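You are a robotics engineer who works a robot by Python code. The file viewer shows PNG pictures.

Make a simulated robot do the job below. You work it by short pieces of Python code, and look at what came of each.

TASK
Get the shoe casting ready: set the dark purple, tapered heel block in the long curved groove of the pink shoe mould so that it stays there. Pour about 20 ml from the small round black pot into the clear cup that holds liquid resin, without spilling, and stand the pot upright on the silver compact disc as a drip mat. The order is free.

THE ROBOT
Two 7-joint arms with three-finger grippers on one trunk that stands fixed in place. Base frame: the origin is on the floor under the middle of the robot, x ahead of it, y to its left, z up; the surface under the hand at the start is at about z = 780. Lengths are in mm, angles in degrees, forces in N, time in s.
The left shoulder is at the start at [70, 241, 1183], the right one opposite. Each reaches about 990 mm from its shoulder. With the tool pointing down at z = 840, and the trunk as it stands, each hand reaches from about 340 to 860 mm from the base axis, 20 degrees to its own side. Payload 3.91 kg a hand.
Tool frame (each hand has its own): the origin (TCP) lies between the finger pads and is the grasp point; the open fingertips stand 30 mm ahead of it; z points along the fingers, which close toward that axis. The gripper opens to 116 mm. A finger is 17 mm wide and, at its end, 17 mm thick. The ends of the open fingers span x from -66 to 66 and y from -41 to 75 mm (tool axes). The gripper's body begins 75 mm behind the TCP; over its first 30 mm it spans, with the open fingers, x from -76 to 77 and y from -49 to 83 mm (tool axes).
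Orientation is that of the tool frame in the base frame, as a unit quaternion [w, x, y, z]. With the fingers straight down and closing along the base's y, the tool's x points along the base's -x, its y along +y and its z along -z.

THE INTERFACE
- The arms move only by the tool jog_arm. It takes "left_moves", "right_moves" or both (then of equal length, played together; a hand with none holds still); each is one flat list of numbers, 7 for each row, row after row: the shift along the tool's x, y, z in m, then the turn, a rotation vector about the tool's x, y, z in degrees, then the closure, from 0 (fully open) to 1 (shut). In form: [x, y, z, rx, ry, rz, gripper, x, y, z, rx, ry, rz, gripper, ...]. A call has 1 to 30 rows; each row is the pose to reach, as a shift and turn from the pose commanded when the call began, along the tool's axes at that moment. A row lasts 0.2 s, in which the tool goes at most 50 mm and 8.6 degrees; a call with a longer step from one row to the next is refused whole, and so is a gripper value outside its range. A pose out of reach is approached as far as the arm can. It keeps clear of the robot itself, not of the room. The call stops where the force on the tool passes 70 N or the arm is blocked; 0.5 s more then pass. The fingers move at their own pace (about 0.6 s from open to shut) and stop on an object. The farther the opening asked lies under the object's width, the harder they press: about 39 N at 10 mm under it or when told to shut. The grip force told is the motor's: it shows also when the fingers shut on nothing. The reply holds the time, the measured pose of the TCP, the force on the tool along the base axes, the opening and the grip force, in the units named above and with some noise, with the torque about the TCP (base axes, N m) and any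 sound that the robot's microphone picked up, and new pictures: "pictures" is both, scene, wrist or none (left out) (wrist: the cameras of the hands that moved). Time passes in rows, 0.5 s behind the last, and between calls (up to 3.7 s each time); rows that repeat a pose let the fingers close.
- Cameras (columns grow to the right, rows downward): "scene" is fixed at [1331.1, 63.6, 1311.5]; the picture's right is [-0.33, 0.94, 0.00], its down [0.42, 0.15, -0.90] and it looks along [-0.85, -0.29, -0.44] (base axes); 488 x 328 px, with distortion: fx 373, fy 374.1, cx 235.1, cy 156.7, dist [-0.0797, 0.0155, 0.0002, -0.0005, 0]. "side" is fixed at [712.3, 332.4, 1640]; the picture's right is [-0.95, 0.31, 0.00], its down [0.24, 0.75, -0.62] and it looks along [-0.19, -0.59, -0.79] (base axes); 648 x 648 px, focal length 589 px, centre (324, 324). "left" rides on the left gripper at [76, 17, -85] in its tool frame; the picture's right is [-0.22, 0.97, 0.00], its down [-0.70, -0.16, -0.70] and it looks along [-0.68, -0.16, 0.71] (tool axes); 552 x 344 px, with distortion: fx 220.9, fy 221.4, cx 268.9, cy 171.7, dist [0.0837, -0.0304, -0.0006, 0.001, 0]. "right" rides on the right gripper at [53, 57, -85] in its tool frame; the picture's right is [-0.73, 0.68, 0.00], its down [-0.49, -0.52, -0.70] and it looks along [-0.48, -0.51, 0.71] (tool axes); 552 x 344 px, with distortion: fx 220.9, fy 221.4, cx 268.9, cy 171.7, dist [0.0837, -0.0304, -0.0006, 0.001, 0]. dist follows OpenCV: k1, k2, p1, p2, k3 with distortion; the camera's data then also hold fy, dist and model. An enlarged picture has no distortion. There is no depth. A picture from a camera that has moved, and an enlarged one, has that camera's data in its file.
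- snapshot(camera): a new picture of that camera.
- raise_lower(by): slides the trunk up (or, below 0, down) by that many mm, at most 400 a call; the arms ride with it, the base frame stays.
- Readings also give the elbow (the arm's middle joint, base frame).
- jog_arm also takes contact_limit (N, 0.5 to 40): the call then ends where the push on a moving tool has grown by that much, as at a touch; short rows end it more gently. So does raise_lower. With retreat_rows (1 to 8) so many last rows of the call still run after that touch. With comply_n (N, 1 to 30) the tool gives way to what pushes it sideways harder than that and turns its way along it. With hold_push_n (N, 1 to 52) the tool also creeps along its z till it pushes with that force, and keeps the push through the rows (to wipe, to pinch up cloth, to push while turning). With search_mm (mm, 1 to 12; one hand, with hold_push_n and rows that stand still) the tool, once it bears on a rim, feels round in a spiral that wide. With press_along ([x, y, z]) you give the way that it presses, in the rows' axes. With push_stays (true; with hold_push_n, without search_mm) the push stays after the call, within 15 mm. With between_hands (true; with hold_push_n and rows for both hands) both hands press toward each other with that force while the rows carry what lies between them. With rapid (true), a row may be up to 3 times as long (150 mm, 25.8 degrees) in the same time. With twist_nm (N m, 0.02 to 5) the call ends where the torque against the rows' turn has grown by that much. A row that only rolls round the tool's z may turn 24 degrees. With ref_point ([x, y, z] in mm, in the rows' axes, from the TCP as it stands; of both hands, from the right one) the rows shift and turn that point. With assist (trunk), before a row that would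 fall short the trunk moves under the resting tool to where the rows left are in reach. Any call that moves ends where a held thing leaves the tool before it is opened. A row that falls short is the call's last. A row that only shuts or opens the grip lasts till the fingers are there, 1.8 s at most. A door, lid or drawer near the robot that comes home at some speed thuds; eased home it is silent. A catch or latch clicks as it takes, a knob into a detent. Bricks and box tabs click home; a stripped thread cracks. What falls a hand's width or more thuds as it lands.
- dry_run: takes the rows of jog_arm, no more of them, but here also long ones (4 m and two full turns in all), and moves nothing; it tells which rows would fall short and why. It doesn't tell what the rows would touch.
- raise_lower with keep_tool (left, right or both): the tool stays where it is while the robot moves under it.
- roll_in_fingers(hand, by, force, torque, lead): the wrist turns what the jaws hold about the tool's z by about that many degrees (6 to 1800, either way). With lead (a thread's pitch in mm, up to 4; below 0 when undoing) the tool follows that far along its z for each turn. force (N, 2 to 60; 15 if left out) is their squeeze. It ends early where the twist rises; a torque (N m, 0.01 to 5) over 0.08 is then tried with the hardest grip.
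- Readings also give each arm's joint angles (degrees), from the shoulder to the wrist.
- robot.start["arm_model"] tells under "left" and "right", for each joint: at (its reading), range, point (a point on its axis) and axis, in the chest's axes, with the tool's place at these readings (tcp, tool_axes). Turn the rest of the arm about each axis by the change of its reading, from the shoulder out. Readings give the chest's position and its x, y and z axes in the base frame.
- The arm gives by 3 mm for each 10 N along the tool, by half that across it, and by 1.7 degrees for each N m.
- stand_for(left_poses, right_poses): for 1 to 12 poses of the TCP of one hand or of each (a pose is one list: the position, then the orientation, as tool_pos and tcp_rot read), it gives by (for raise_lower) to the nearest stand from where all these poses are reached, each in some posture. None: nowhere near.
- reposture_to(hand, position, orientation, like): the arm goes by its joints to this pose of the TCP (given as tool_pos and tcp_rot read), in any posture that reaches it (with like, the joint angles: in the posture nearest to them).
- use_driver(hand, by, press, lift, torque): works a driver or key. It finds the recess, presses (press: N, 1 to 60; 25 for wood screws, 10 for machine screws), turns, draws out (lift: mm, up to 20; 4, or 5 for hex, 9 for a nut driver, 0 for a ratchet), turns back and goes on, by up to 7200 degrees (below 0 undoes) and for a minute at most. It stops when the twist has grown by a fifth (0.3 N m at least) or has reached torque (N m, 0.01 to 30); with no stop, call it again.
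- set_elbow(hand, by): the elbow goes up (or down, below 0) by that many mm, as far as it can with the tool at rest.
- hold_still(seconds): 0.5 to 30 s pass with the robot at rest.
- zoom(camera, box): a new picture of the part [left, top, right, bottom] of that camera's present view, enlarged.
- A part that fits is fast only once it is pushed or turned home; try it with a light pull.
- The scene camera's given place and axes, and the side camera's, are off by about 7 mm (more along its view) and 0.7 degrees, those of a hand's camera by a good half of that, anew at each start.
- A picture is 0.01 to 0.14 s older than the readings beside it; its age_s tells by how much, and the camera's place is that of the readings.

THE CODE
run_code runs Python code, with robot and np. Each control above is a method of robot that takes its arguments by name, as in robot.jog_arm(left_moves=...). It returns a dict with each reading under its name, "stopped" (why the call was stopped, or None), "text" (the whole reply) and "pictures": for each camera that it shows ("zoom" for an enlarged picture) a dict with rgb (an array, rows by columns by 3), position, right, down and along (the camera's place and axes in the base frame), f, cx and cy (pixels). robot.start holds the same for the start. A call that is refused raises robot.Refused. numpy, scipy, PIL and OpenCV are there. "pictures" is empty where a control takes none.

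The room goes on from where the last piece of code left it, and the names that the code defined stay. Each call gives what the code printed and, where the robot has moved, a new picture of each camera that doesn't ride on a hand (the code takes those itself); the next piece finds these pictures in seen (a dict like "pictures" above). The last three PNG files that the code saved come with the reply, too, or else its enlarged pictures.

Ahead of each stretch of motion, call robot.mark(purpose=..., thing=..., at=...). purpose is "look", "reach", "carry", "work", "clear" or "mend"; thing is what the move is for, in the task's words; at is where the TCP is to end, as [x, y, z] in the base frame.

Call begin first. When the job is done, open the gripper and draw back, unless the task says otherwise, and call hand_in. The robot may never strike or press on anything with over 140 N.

Request:
begin()

```text
The code runs in /workdir/runs/start0.
t: 0.0
left_tool_pos: [545.3, 39.0, 1171.7]
left_tcp_rot: [-0.001, 0.0, 1.0, 0.0]
left_contact_force: [1.2, 0.4, -0.5]
left_ft_torque: [0.04, -0.01, -0.05]
left_width: 116.0
left_grasp_force: 0.0
left_joint angles: [159.4, 2.4, 30.6, 96.4, 9.1, -79.4, 56.2]
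left_elbow: [226.5, 240.9, 1521.9]
right_tool_pos: [602.1, -383.8, 1167.6]
right_tcp_rot: [-0.001, 0.0, 1.0, 0.001]
right_contact_force: [-0.7, 0.2, -1.0]
right_ft_torque: [0.01, 0.0, -0.04]
right_width: 116.1
right_grasp_force: 0.0
right_joint angles: [157.6, 4.2, -15.3, 89.3, 25.0, -80.3, 6.3]
right_elbow: [237.7, -279.4, 1511.0]
trunk travel left (down, up): [-720.0, 120.0]
chest position: [3.9, -0.7, 1183.6]
chest axes: [[1.0, 0.0004, -0.0037], [-0.0004, 1.0, 0.0009], [0.0037, -0.0009, 1.0]]
at 0 s; pictures: scene, side
```

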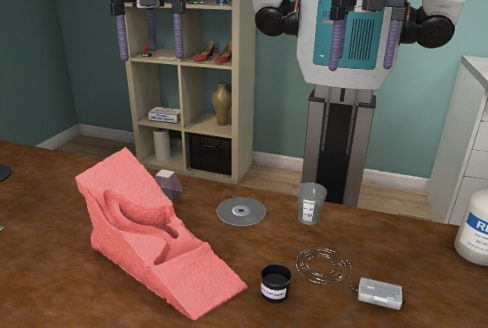

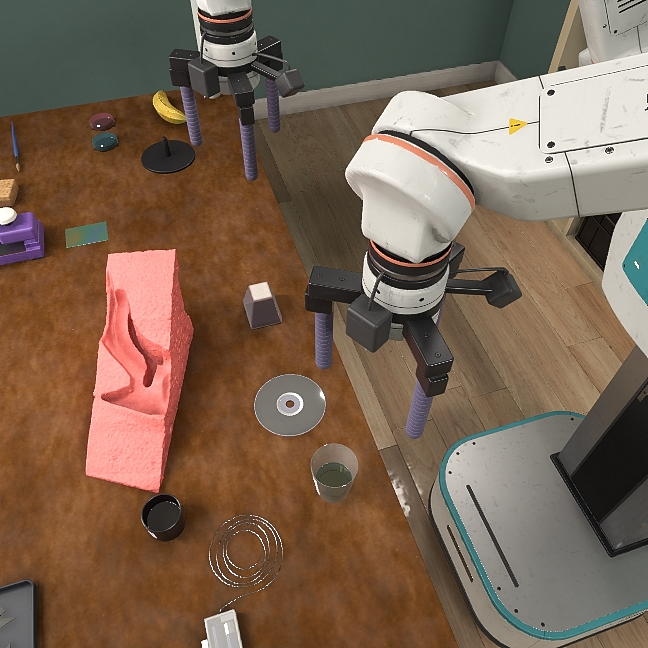

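```python
from PIL import Image
print(robot.start.keys())
print(robot.start["arm_model"])
for k,v in robot.start["pictures"].items():
    print(k,{a:b for a,b in v.items() if a!='rgb'})
z1=robot.zoom(camera="side",box=[60,230,330,500])
z2=robot.zoom(camera="scene",box=[60,135,260,328])
z3=robot.zoom(camera="side",box=[210,255,320,365])
print({a:b for a,b in z1['pictures']['zoom'].items() if a!='rgb'}, z1['pictures']['zoom']['rgb'].shape)
```

```text
dict_keys(['stopped', 'text', 't', 'left_tool_pos', 'left_tcp_rot', 'left_contact_force', 'left_ft_torque', 'left_width', 'left_grasp_force', 'left_joint angles', 'left_elbow', 'right_tool_pos', 'right_tcp_rot', 'right_contact_force', 'right_ft_torque', 'right_width', 'right_grasp_force', 'right_joint angles', 'right_elbow', 'trunk travel left (down, up)', 'chest position', 'chest axes', 'pictures', 'arm_model'])
{'left': {'at': [159.38, 2.36, 30.65, 96.44, 9.1, -79.37, 56.22], 'range': [[-66.0, 170.0], [-23.0, 147.0], [-147.0, 147.0], [2.0, 144.0], [-164.0, 164.0], [-164.0, 164.0], [-172.0, 172.0]], 'point': [[65.6, 166.1, 0.5], [65.6, 242.0, 0.4], [104.3, 246.7, 104.4], [221.0, 241.0, 337.9], [331.3, 176.8, 319.3], [535.3, 41.3, 217.8], [535.6, 41.2, 162.8]], 'axis': [[0.0, -1.0, 0.0009], [-0.9372, 0.0003, 0.3487], [-0.3485, -0.0421, -0.9364], [0.4654, 0.8594, -0.2118], [-0.7694, 0.5111, 0.3831], [-0.7228, -0.4813, 0.4959], [-0.0065, 0.0008, 1.0]], 'slides': [False, False, False, False, False, False, False], 'tcp': [536.7, 41.1, -7.2], 'tool_axes': [[-1.0, -0.0004, -0.0065], [-0.0004, 1.0, -0.0008], [0.0065, -0.0008, -1.0]]}, 'right': {'at': [157.65, 4.24, -15.29, 89.32, 25.02, -80.28, 6.32], 'range': [[-66.0, 170.0], [-23.0, 147.0], [-147.0, 147.0], [2.0, 144.0], [-164.0, 164.0], [-164.0, 164.0], [-172.0, 172.0]], 'point':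 [[65.6, -164.1, 0.8], [65.6, -240.0, 0.8], [107.3, -248.1, 103.4], [233.5, -275.6, 330.3], [356.5, -310.8, 314.3], [592.6, -380.9, 216.2], [593.0, -380.9, 161.2]], 'axis': [[0.0, -1.0, 0.0009], [0.9263, -0.0003, -0.3768], [0.3758, -0.0731, 0.9238], [0.2712, 0.9619, -0.0342], [0.8905, -0.2642, -0.3703], [0.0989, -0.8613, -0.4984], [0.0068, -0.0013, -1.0]], 'slides': [False, False, False, False, False, False, False], 'tcp': [594.1, -381.2, -8.8], 'tool_axes': [[-1.0, -0.0002, -0.0068], [-0.0002, 1.0, -0.0013], [0.0068, -0.0013, -1.0]]}}
scene {'position': array([1331.1,   63.6, 1311.5]), 'right': array([-0.3275,  0.9448,  0.    ]), 'down': array([ 0.4196,  0.1455, -0.896 ]), 'along': array([-0.8466, -0.2935, -0.4441]), 'f': 373.0, 'cx': 235.1, 'cy': 156.7, 'fy': 374.1, 'dist': array([-0.0797,  0.0155,  0.0002, -0.0005,  0.    ]), 'model': 'radial', 'age_s': 0.051}
right {'position': array([ 549.1, -327.2, 1254.2]), 'right': array([ 0.7316,  0.6817, -0.0012]), 'down': array([ 0.4877, -0.5222,  0.6996]), 'along': array([ 0.4763, -0.5125, -0.7146]), 'f': 220.9, 'cx': 268.9, 'cy': 171.7, 'fy': 221.4, 'dist': array([ 0.0837, -0.0304, -0.0006,  0.001 ,  0.    ]), 'model': 'radial', 'age_s': 0.042}
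left {'position': array([ 471.5,   56.2, 1256. ]), 'right': array([2.227e-01, 9.749e-01, 6.000e-04]), 'down': array([ 0.6967, -0.1595,  0.6994]), 'along': array([ 0.6819, -0.1553, -0.7147]), 'f': 220.9, 'cx': 268.9, 'cy': 171.7, 'fy': 221.4, 'dist': array([ 0.0837, -0.0304, -0.0006,  0.001 ,  0.    ]), 'model': 'radial', 'age_s': 0.046}
side {'position': array([ 712.3,  332.4, 1640. ]), 'right': array([-0.9515,  0.3077,  0.    ]), 'down': array([ 0.2417,  0.7473, -0.6189]), 'along': array([-0.1905, -0.5889, -0.7854]), 'f': 589.1, 'cx': 324.0, 'cy': 324.0, 'age_s': 0.04}
{'position': array([ 712.3,  332.4, 1640. ]), 'right': array([-0.9515,  0.3077,  0.    ]), 'down': array([ 0.2417,  0.7473, -0.6189]), 'along': array([-0.1905, -0.5889, -0.7854]), 'f': 1413.9, 'cx': 633.6, 'cy': 225.6, 'age_s': 0.04} (648, 648, 3)
at 0 s; pictures: 002_zoom.png, 003_zoom.png, 004_zoom.png
```

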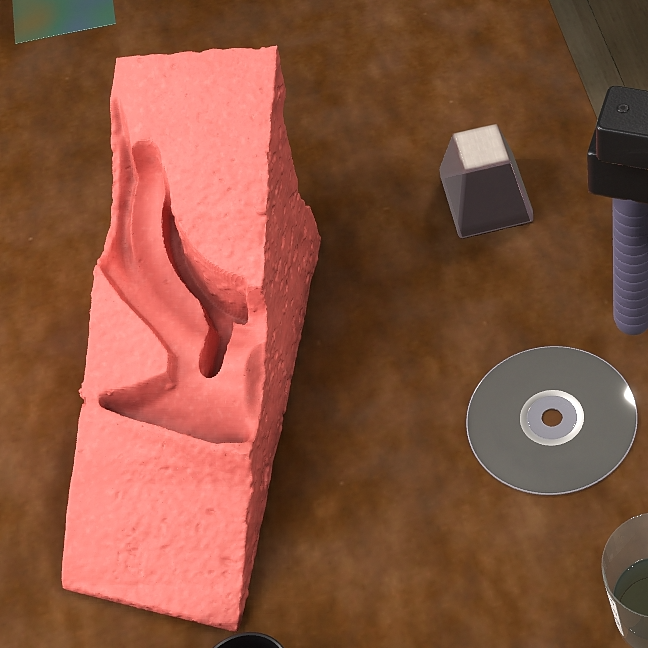

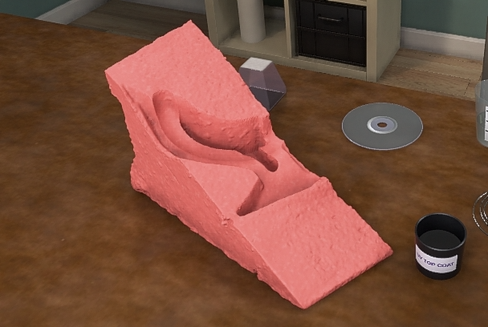

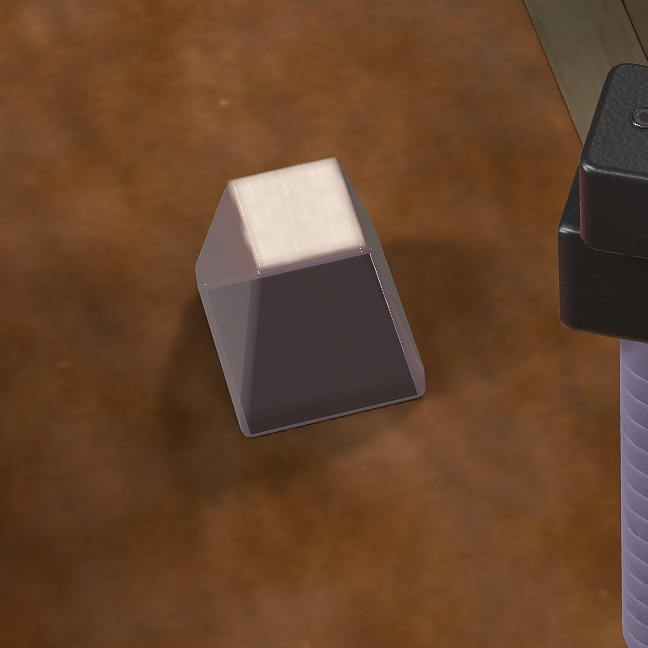

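```python
S=robot.start["pictures"]
def save(p,name,s=1):
    im=Image.fromarray(p['rgb'] if isinstance(p,dict) else p)
    if s!=1: im=im.resize((int(im.width*s),int(im.height*s)),Image.LANCZOS)
    im.save(name)
save(S['left'],'l0.png',2);save(S['right'],'r0.png',2)
Z={}
def zm(name,cam,box,s=1):
    r=robot.zoom(camera=cam,box=box); p=r['pictures']['zoom']; Z[name]=p
    save(p,name+'.png',s); return p
Z['s_mould']=z1['pictures']['zoom'];Z['c_mould']=z2['pictures']['zoom'];Z['s_heel']=z3['pictures']['zoom']
zm('c_cuppot','scene',[205,170,375,310],2)
```

```text
at 0 s; pictures: l0.png, r0.png, c_cuppot.png
```

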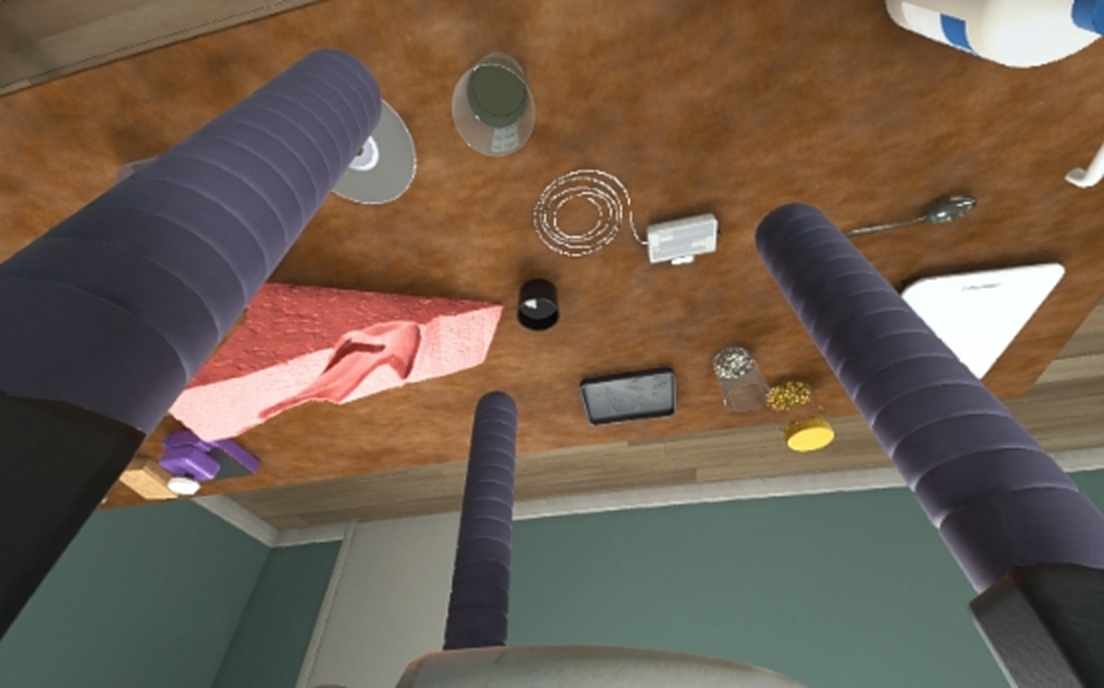

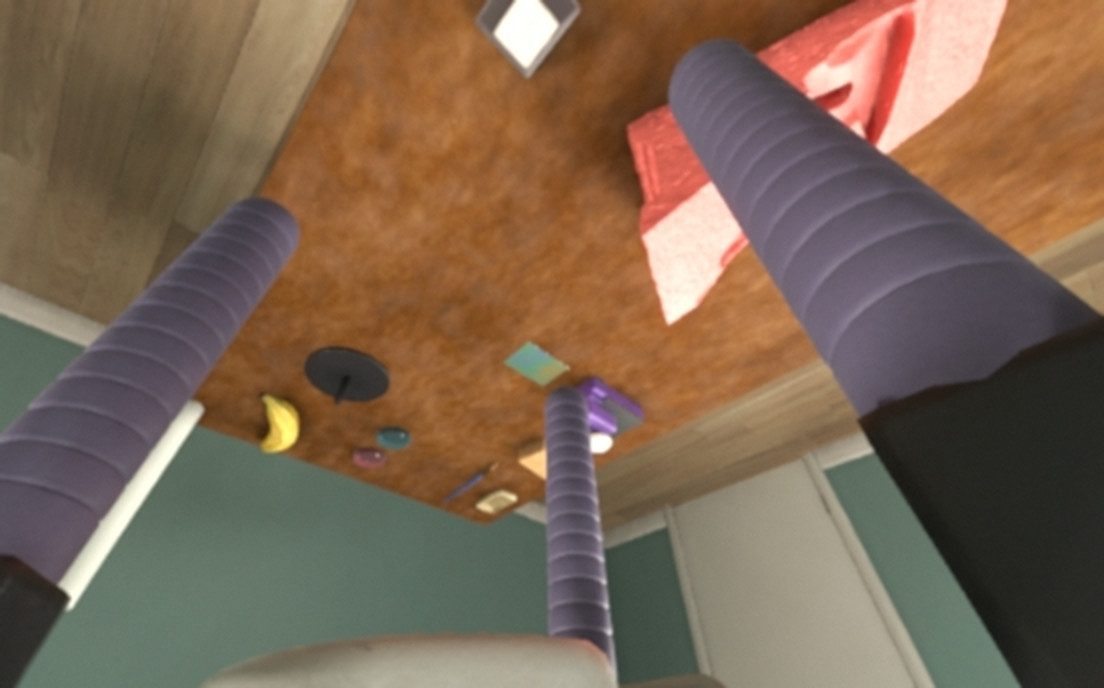

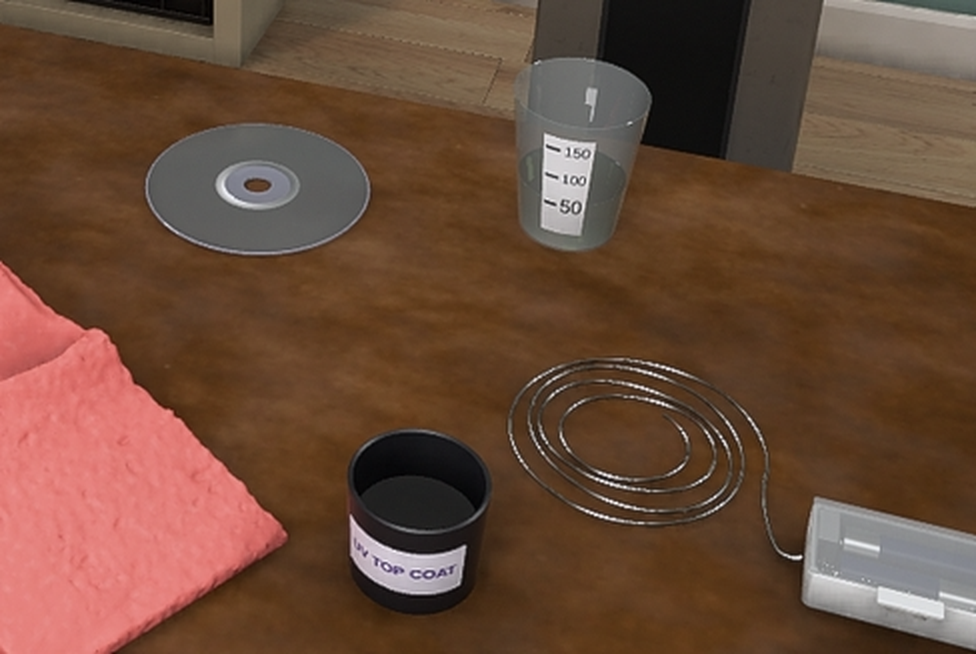

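```python
zm('c_cup','scene',[272,176,353,230],2)
zm('c_pot','scene',[236,256,317,310],2)
zm('s_pot','side',[109,464,217,572],1.5)
```

```text
at 0 s; pictures: c_cup.png, c_pot.png, s_pot.png
```

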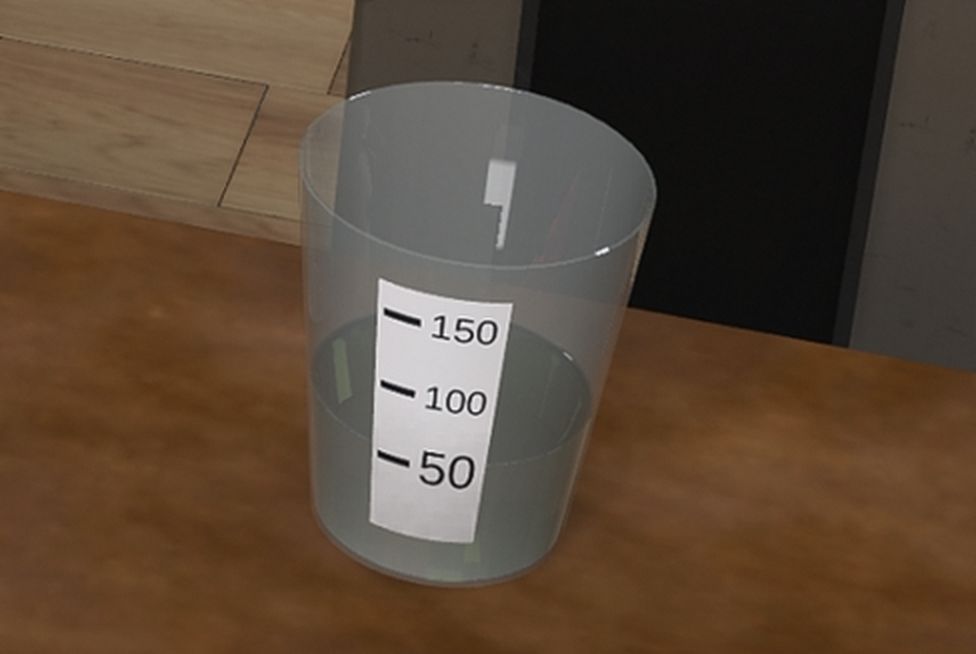

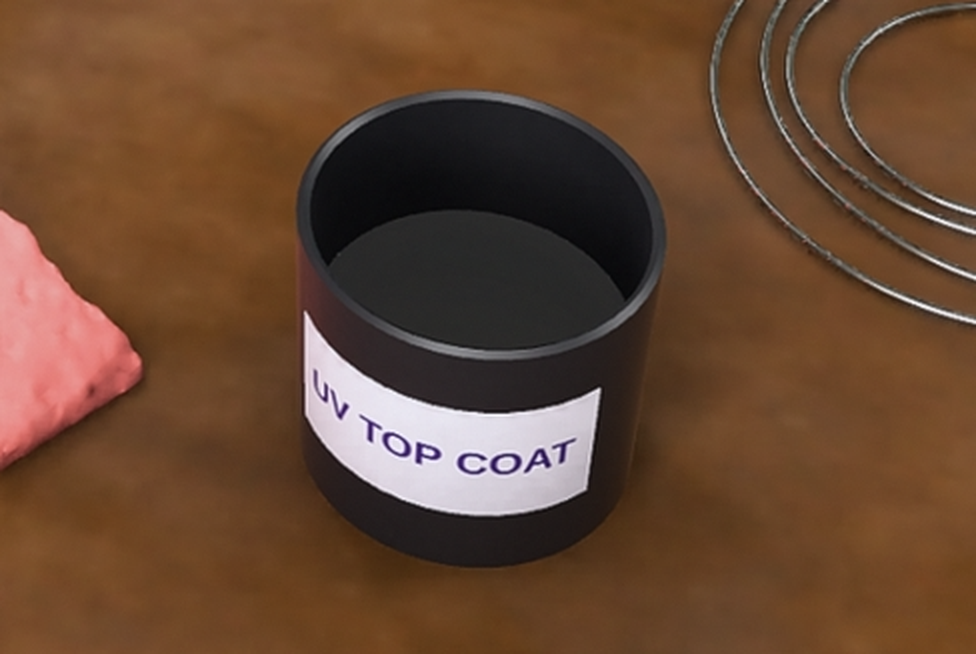

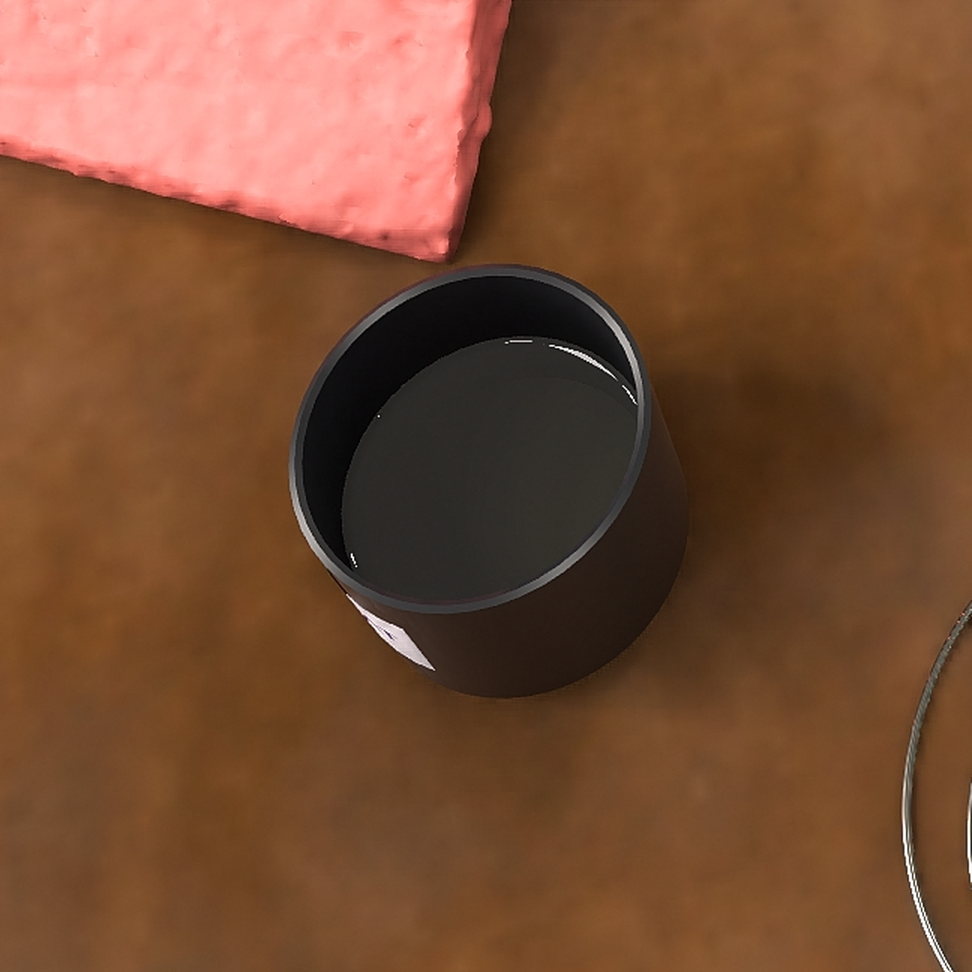

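```python
zm('s_cup','side',[280,418,388,526],1.5)
zm('l_cup','left',[200,22,292,80],2)
zm('l_pot','left',[223,123,315,181],2)
```

```text
at 0 s; pictures: s_cup.png, l_cup.png, l_pot.png
```

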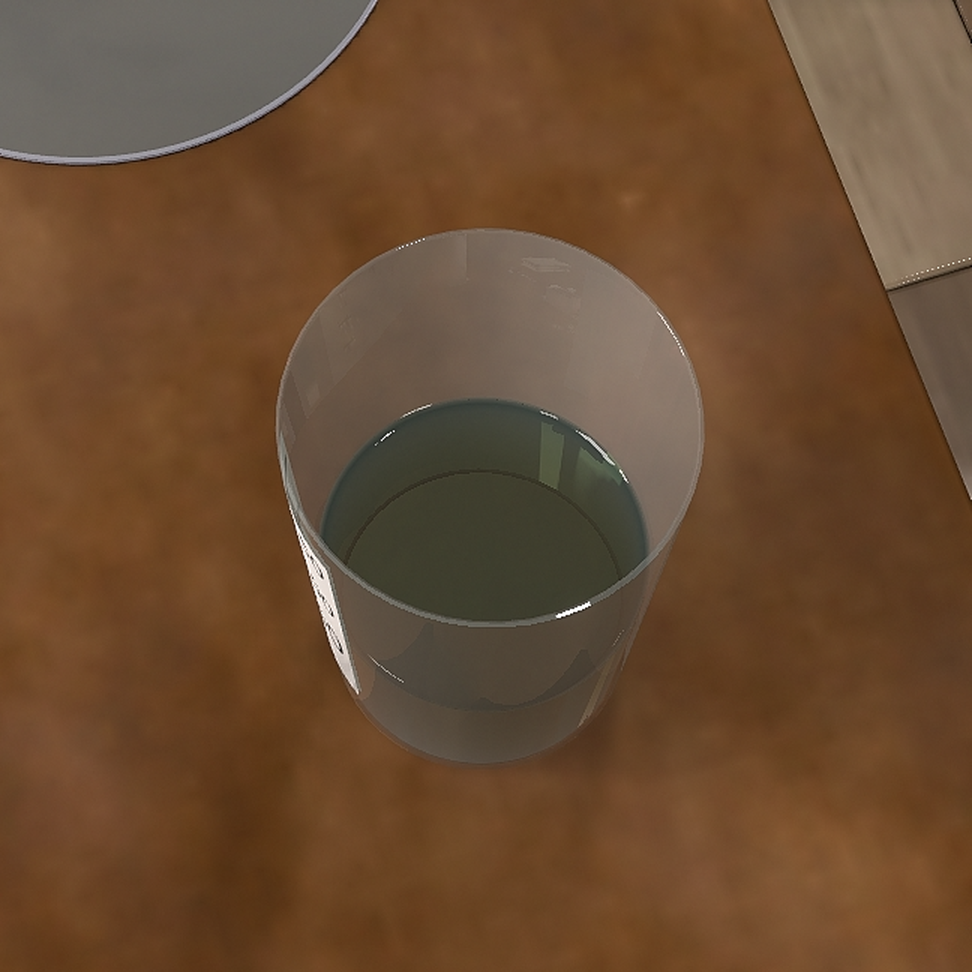

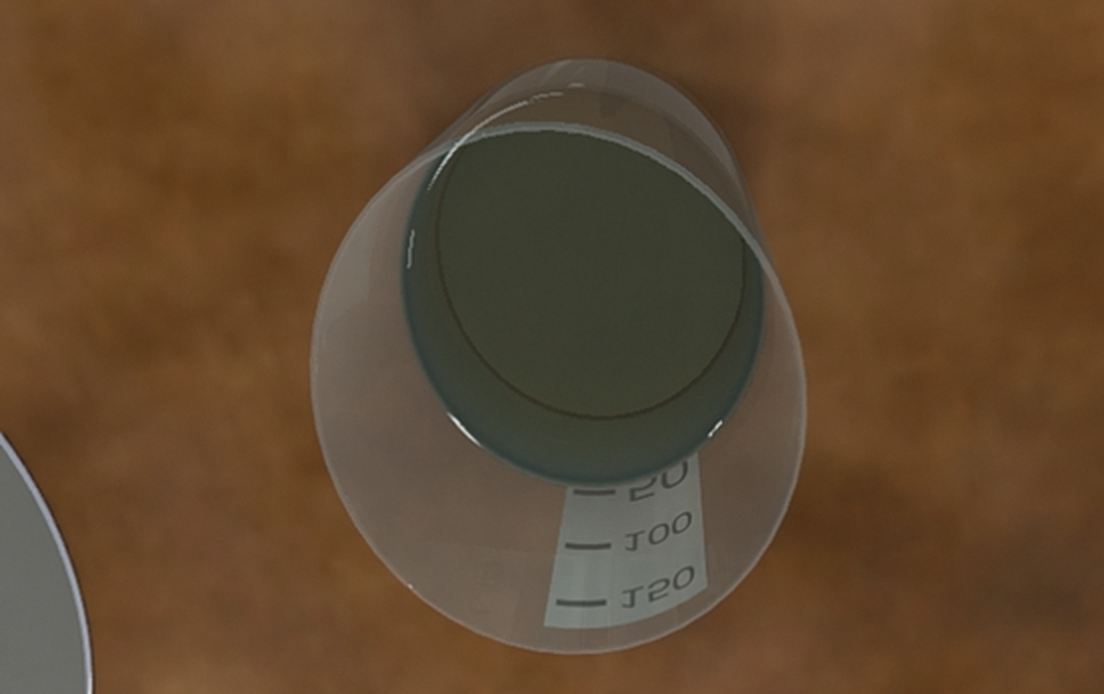

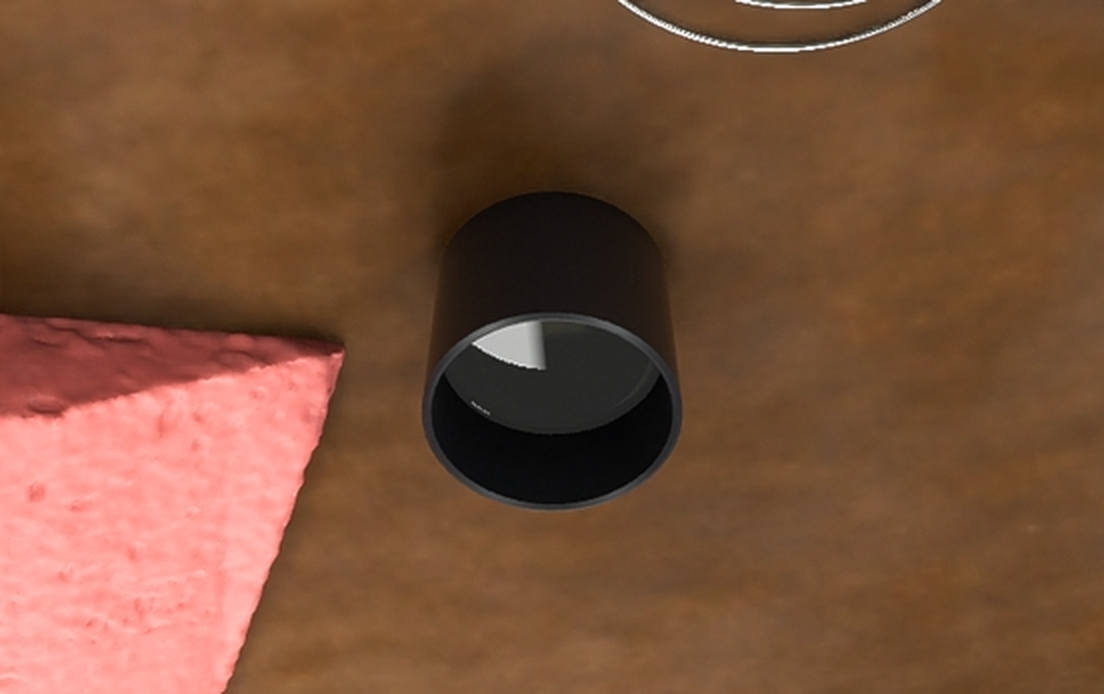

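```python
zm('s_groove','side',[70,280,210,420],1.6)
zm('c_groove','scene',[85,180,220,271],2.2)
zm('l_groove','left',[120,145,230,214],2)
```

```text
at 0 s; pictures: s_groove.png, c_groove.png, l_groove.png
```

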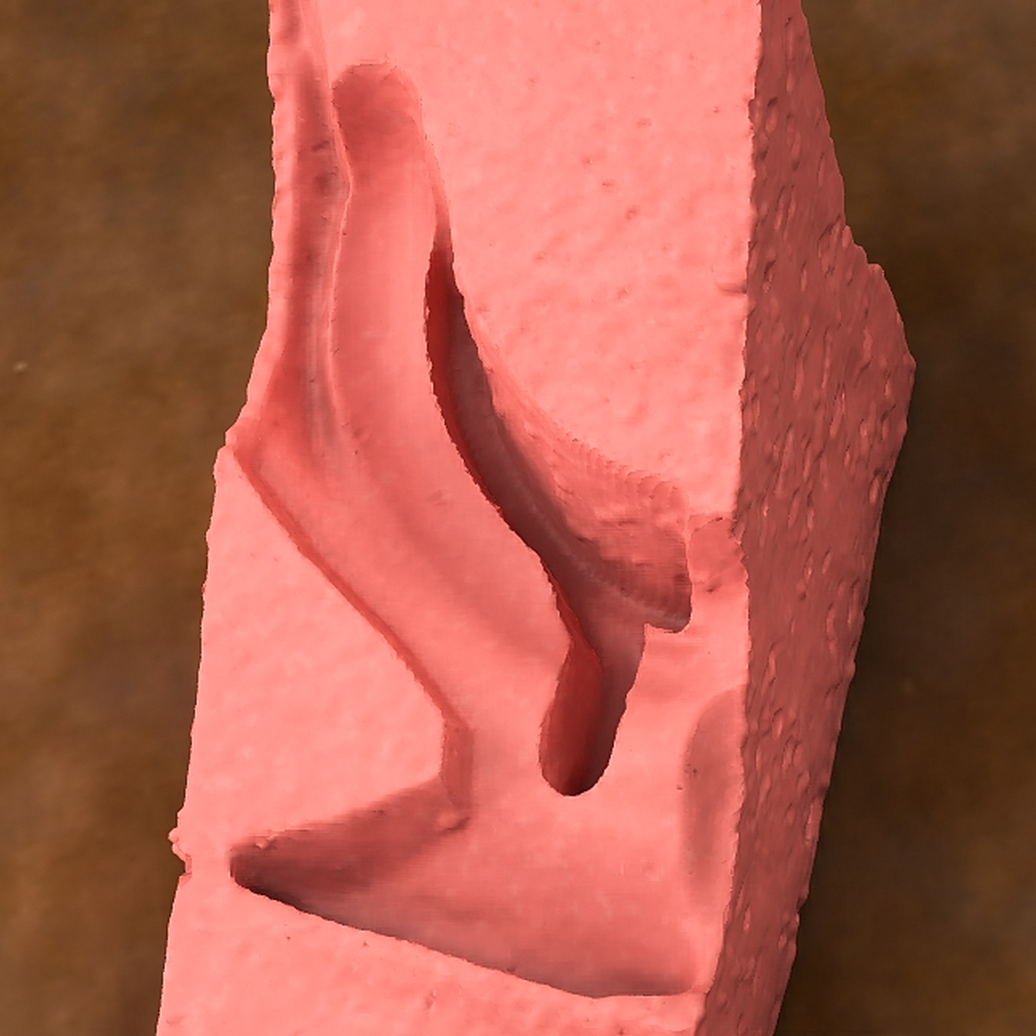

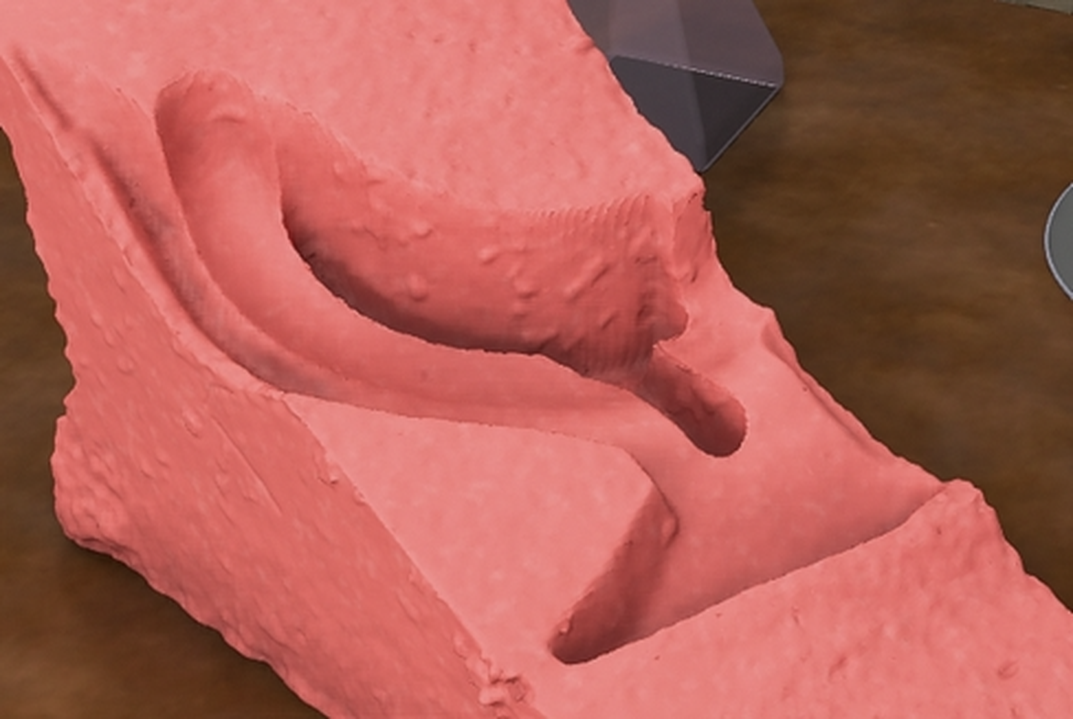

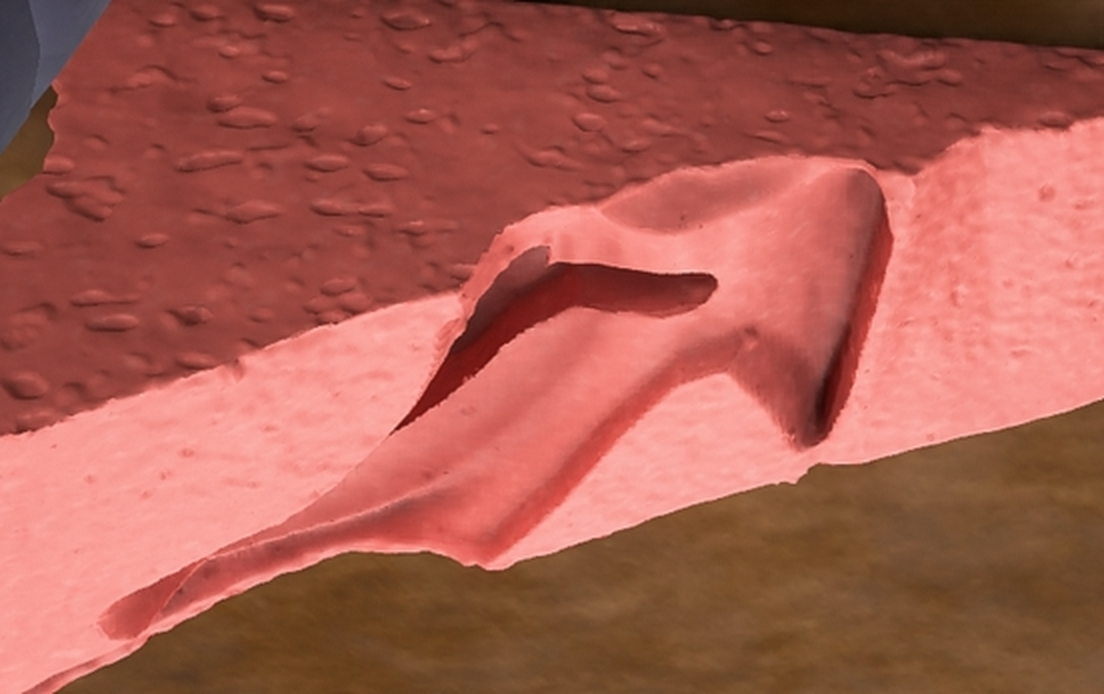

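```python
zm('c_heel','scene',[128,158,209,212],2)
zm('r_heel','right',[218,0,310,58],2)
zm('r_mould','right',[300,0,510,170],2)
```

```text
at 0 s; pictures: c_heel.png, r_heel.png, r_mould.png
```

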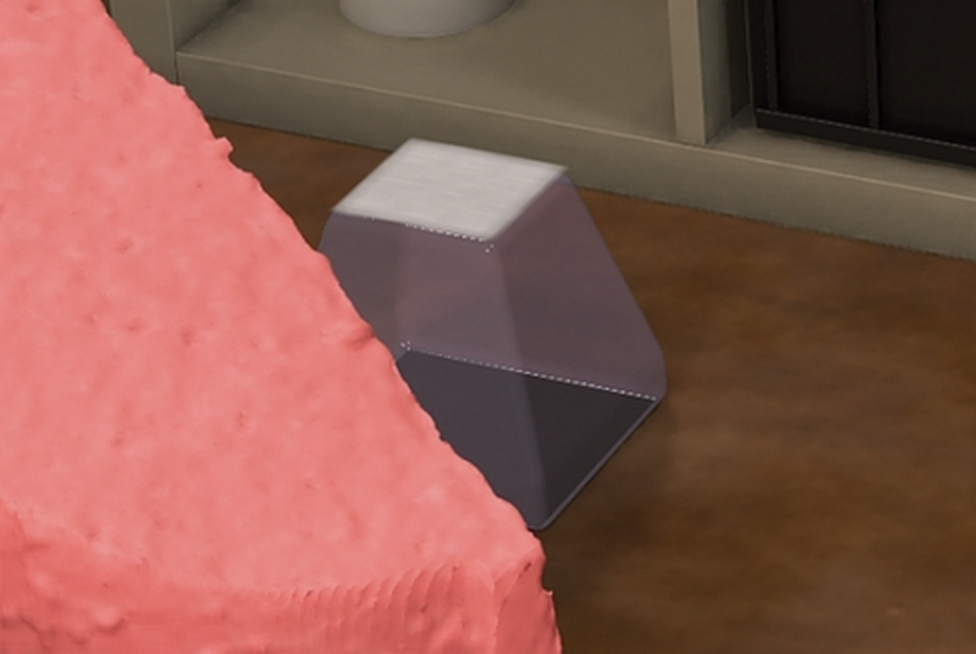

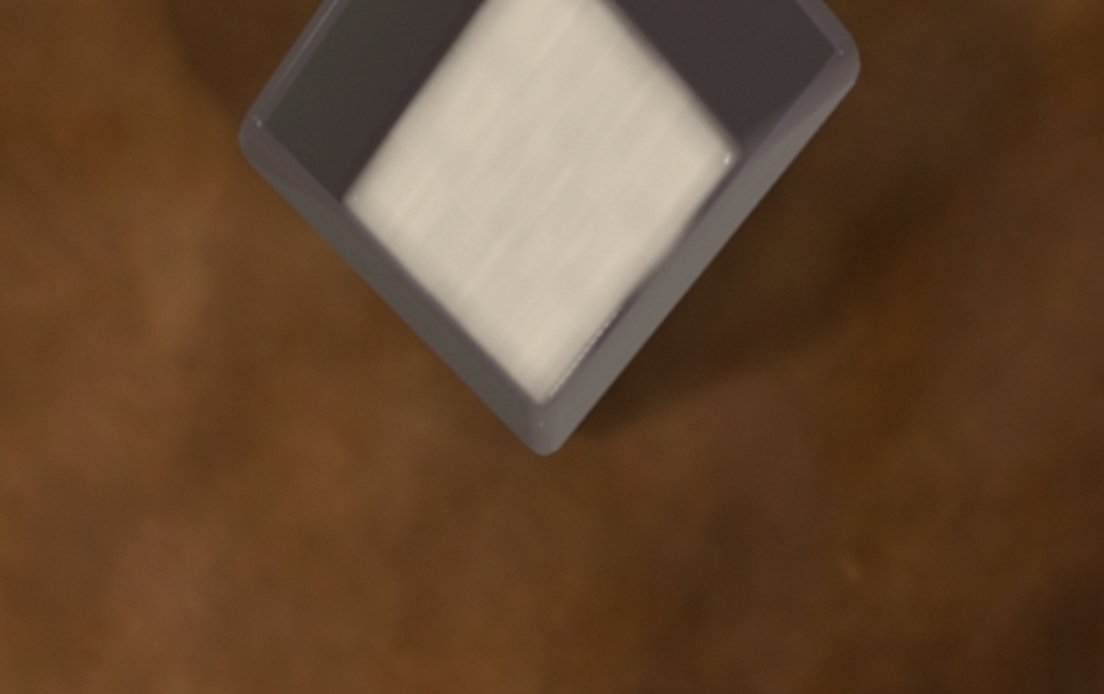

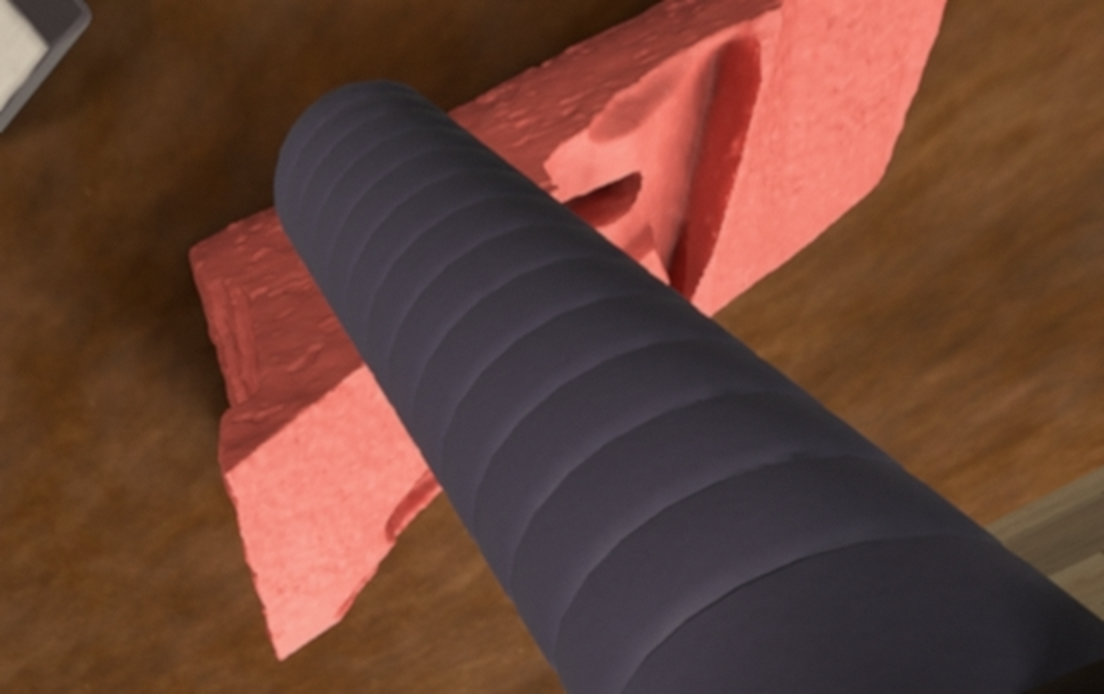

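```python
import cv2
from scipy.optimize import least_squares
from scipy.spatial.transform import Rotation as Rot
np.set_printoptions(precision=2,suppress=True,linewidth=160)
SC={'s_mould':1,'c_mould':1,'s_heel':1,'c_cuppot':2,'c_cup':2,'c_pot':2,'s_pot':1.5,'s_cup':1.5,'l_cup':2,'l_pot':2,'s_groove':1036/648,'c_groove':2.2,'l_groove':2,'c_heel':2,'r_heel':2,'r_mould':2}
for k,p in Z.items(): print(k,p['rgb'].shape,p['f'],p['cx'],p['cy'],p['position'],p['along'],p.get('fy'))
def ray(name,u,v):
    p=Z[name];s=SC[name]
    d=p['along']+p['right']*(u/s-p['cx'])/p['f']+p['down']*(v/s-p['cy'])/p.get('fy',p['f'])
    return np.array(p['position']),d/np.linalg.norm(d)
def onz(name,u,v,z):
    o,d=ray(name,u,v); return o+d*(z-o[2])/d[2]
def tri(obs):
    A=np.zeros((3,3));b=np.zeros(3);rs=[ray(*o) for o in obs]
    for o,d in rs:
        M=np.eye(3)-np.outer(d,d);A+=M;b+=M@o
    X=np.linalg.solve(A,b)
    return X,np.array([np.linalg.norm(np.cross(X-o,d)) for o,d in rs])
PT={
'disc':[('s_mould',552,417),('c_cuppot',257,185)],
'mcornerR':[('s_pot',448,262),('c_pot',143,367),('l_pot',344,350)],
'heelT1':[('s_heel',259,273),('c_heel',491,240),('r_heel',737,157)],
'heelT2':[('s_heel',230,182),('c_heel',332,211),('r_heel',541,405)],
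'heelT3':[('s_heel',336,157),('c_heel',412,139),('r_heel',342,202)],
'heelT4':[('s_heel',367,248),('c_heel',567,167)],
'potrim':[('s_pot',471,438),('c_pot',482,225),('l_pot',552,412)],
'cuprim':[('s_cup',490,427),('c_cup',478,175),('l_cup',558,388)],
'bump':[('s_groove',452,823),('c_groove',670,527),('l_groove',748,337)],
'slotend':[('s_groove',570,795),('c_groove',733,452),('l_groove',717,283)],
'notch':[('s_groove',645,625),('c_groove',655,345),('l_groove',549,263)],
'triL':[('s_groove',230,447),('c_groove',285,397),('l_groove',490,568)],
'triR':[('s_groove',441,779),('c_groove',655,485),('l_groove',728,373)],
'topL':[('s_mould',117,58),('c_mould',105,70),('r_mould',281,659)],
'topR':[('s_mould',276,46),('c_mould',190,20),('r_mould',225,470)],
}
for k,o in PT.items(): print(k,*tri(o))
```

```text
s_mould (648, 648, 3) 1413.9 633.6 225.6 [ 712.3  332.4 1640. ] [-0.19 -0.59 -0.79] None
c_mould (327, 488, 3) 615.3 372.2 36.3 [1331.1   63.6 1311.5] [-0.85 -0.29 -0.44] None
s_heel (648, 648, 3) 3470.5 671.6 406.5 [ 712.3  332.4 1640. ] [-0.19 -0.59 -0.79] None
c_cuppot (327, 488, 3) 851.9 114.8 -30.3 [1331.1   63.6 1311.5] [-0.85 -0.29 -0.44] None
c_cup (327, 488, 3) 2211.8 -219.1 -112.5 [1331.1   63.6 1311.5] [-0.85 -0.29 -0.44] None
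c_pot (327, 488, 3) 2184.0 -2.7 -582.8 [1331.1   63.6 1311.5] [-0.85 -0.29 -0.44] None
s_pot (648, 648, 3) 3534.8 1290.0 -840.0 [ 712.3  332.4 1640. ] [-0.19 -0.59 -0.79] None
s_cup (648, 648, 3) 3534.8 264.0 -564.0 [ 712.3  332.4 1640. ] [-0.19 -0.59 -0.79] None
l_cup (347, 552, 3) 1348.7 412.9 889.0 [ 471.5   56.2 1256. ] [ 0.68 -0.16 -0.71] None
l_pot (347, 552, 3) 1327.0 275.4 290.6 [ 471.5   56.2 1256. ] [ 0.68 -0.16 -0.71] None
s_groove (648, 648, 3) 2726.9 1175.7 203.7 [ 712.3  332.4 1640. ] [-0.19 -0.59 -0.79] None
c_groove (327, 488, 3) 1314.1 540.1 -82.0 [1331.1   63.6 1311.5] [-0.85 -0.29 -0.44] None
l_groove (347, 552, 3) 1116.1 739.7 134.2 [ 471.5   56.2 1256. ] [ 0.68 -0.16 -0.71] None
c_heel (327, 488, 3) 2223.8 643.5 -6.0 [1331.1   63.6 1311.5] [-0.85 -0.29 -0.44] None
r_heel (347, 552, 3) 1355.9 305.7 1019.7 [ 549.1 -327.2 1254.2] [ 0.48 -0.51 -0.71] None
r_mould (347, 552, 3) 468.6 2.5 349.6 [ 549.1 -327.2 1254.2] [ 0.48 -0.51 -0.71] None
disc [ 610.87 -167.55  787.67] [3.69 3.69]
mcornerR [840.14 -78.35 784.84] [2.24 4.09 2.65]
heelT1 [ 613.09 -364.21  839.49] [10.17  6.    6.1 ]
heelT2 [ 613.26 -402.12  840.23] [9.72 5.5  5.86]
heelT3 [ 579.23 -402.01  840.66] [9.9  5.34 6.11]
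heelT4 [ 588.66 -353.47  849.2 ] [5.26 5.26]
potrim [834.39 -27.85 826.23] [1.85 3.   2.47]
cuprim [584.35  -6.58 861.56] [3.91 2.99 2.44]
bump [ 849.88 -233.19  842.29] [2.22 4.61 2.76]
slotend [ 824.56 -228.67  847.39] [1.87 4.52 2.83]
notch [ 802.07 -261.65  855.6 ] [1.92 5.08 3.41]
triL [ 879.75 -314.77  882.91] [1.51 4.91 3.85]
triR [ 849.56 -236.13  854.55] [1.78 4.51 2.76]
topL [ 832.97 -446.05  944.43] [7.09 5.56 4.34]
topR [ 724.36 -397.42  969.53] [8.17 5.99 5.25]
at 0 s; pictures: none, as the robot has not moved
```

```python
def tiles(cam,x0,y0,x1,y1,w,h):
    out=[]
    nx=int(np.ceil((x1-x0-w)/(w*0.85)))+1; ny=int(np.ceil((y1-y0-h)/(h*0.85)))+1
    for y in np.linspace(y0,y1-h,ny):
        for x in np.linspace(x0,x1-w,nx):
            out.append(robot.zoom(camera=cam,box=[int(x),int(y),int(x)+w,int(y)+h])['pictures']['zoom'])
    return out
T0={'side':tiles('side',0,100,440,648,216,216),'scene':tiles('scene',0,135,488,328,122,82),
    'left':tiles('left',100,0,500,220,138,86),'right':tiles('right',100,0,552,250,138,86)}
def projp(p,X):
    D=X-p['position']; z=D@p['along']
    return p['cx']+p['f']*(D@p['right'])/z, p['cy']+p['f']*(D@p['down'])/z, z
def ortho(ts,X):
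    out=np.zeros(X.shape[:2]+(3,),np.float32);wt=np.zeros(X.shape[:2],np.float32)
    for p in ts:
        u,v,z=projp(p,X);H,W=p['rgb'].shape[:2]
        w=np.clip(np.minimum(np.minimum(u-1,W-1-u),np.minimum(v-1,H-1-v)),0,30)*(z>0)
        if w.max()==0: continue
        im=cv2.remap(p['rgb'],(u-0.5).astype(np.float32),(v-0.5).astype(np.float32),cv2.INTER_LINEAR)
        out+=im*w[...,None].astype(np.float32);wt+=w
    return (out/np.maximum(wt,1e-6)[...,None]).astype(np.uint8)
gx=np.arange(450,1150,1.);gy=np.arange(-900,400,1.)
G=np.stack([*np.meshgrid(gx,gy,indexing='ij'),np.full((len(gx),len(gy)),780.)],-1)
O={k:ortho(v,G) for k,v in T0.items()}
save(np.vstack([np.hstack([O['side'],O['scene']]),np.hstack([O['left'],O['right']])]),'ortho.png',0.7)
print({k:len(v) for k,v in T0.items()})
```

```text
{'side': 9, 'scene': 15, 'left': 12, 'right': 16}
at 0 s; pictures: ortho.png
```

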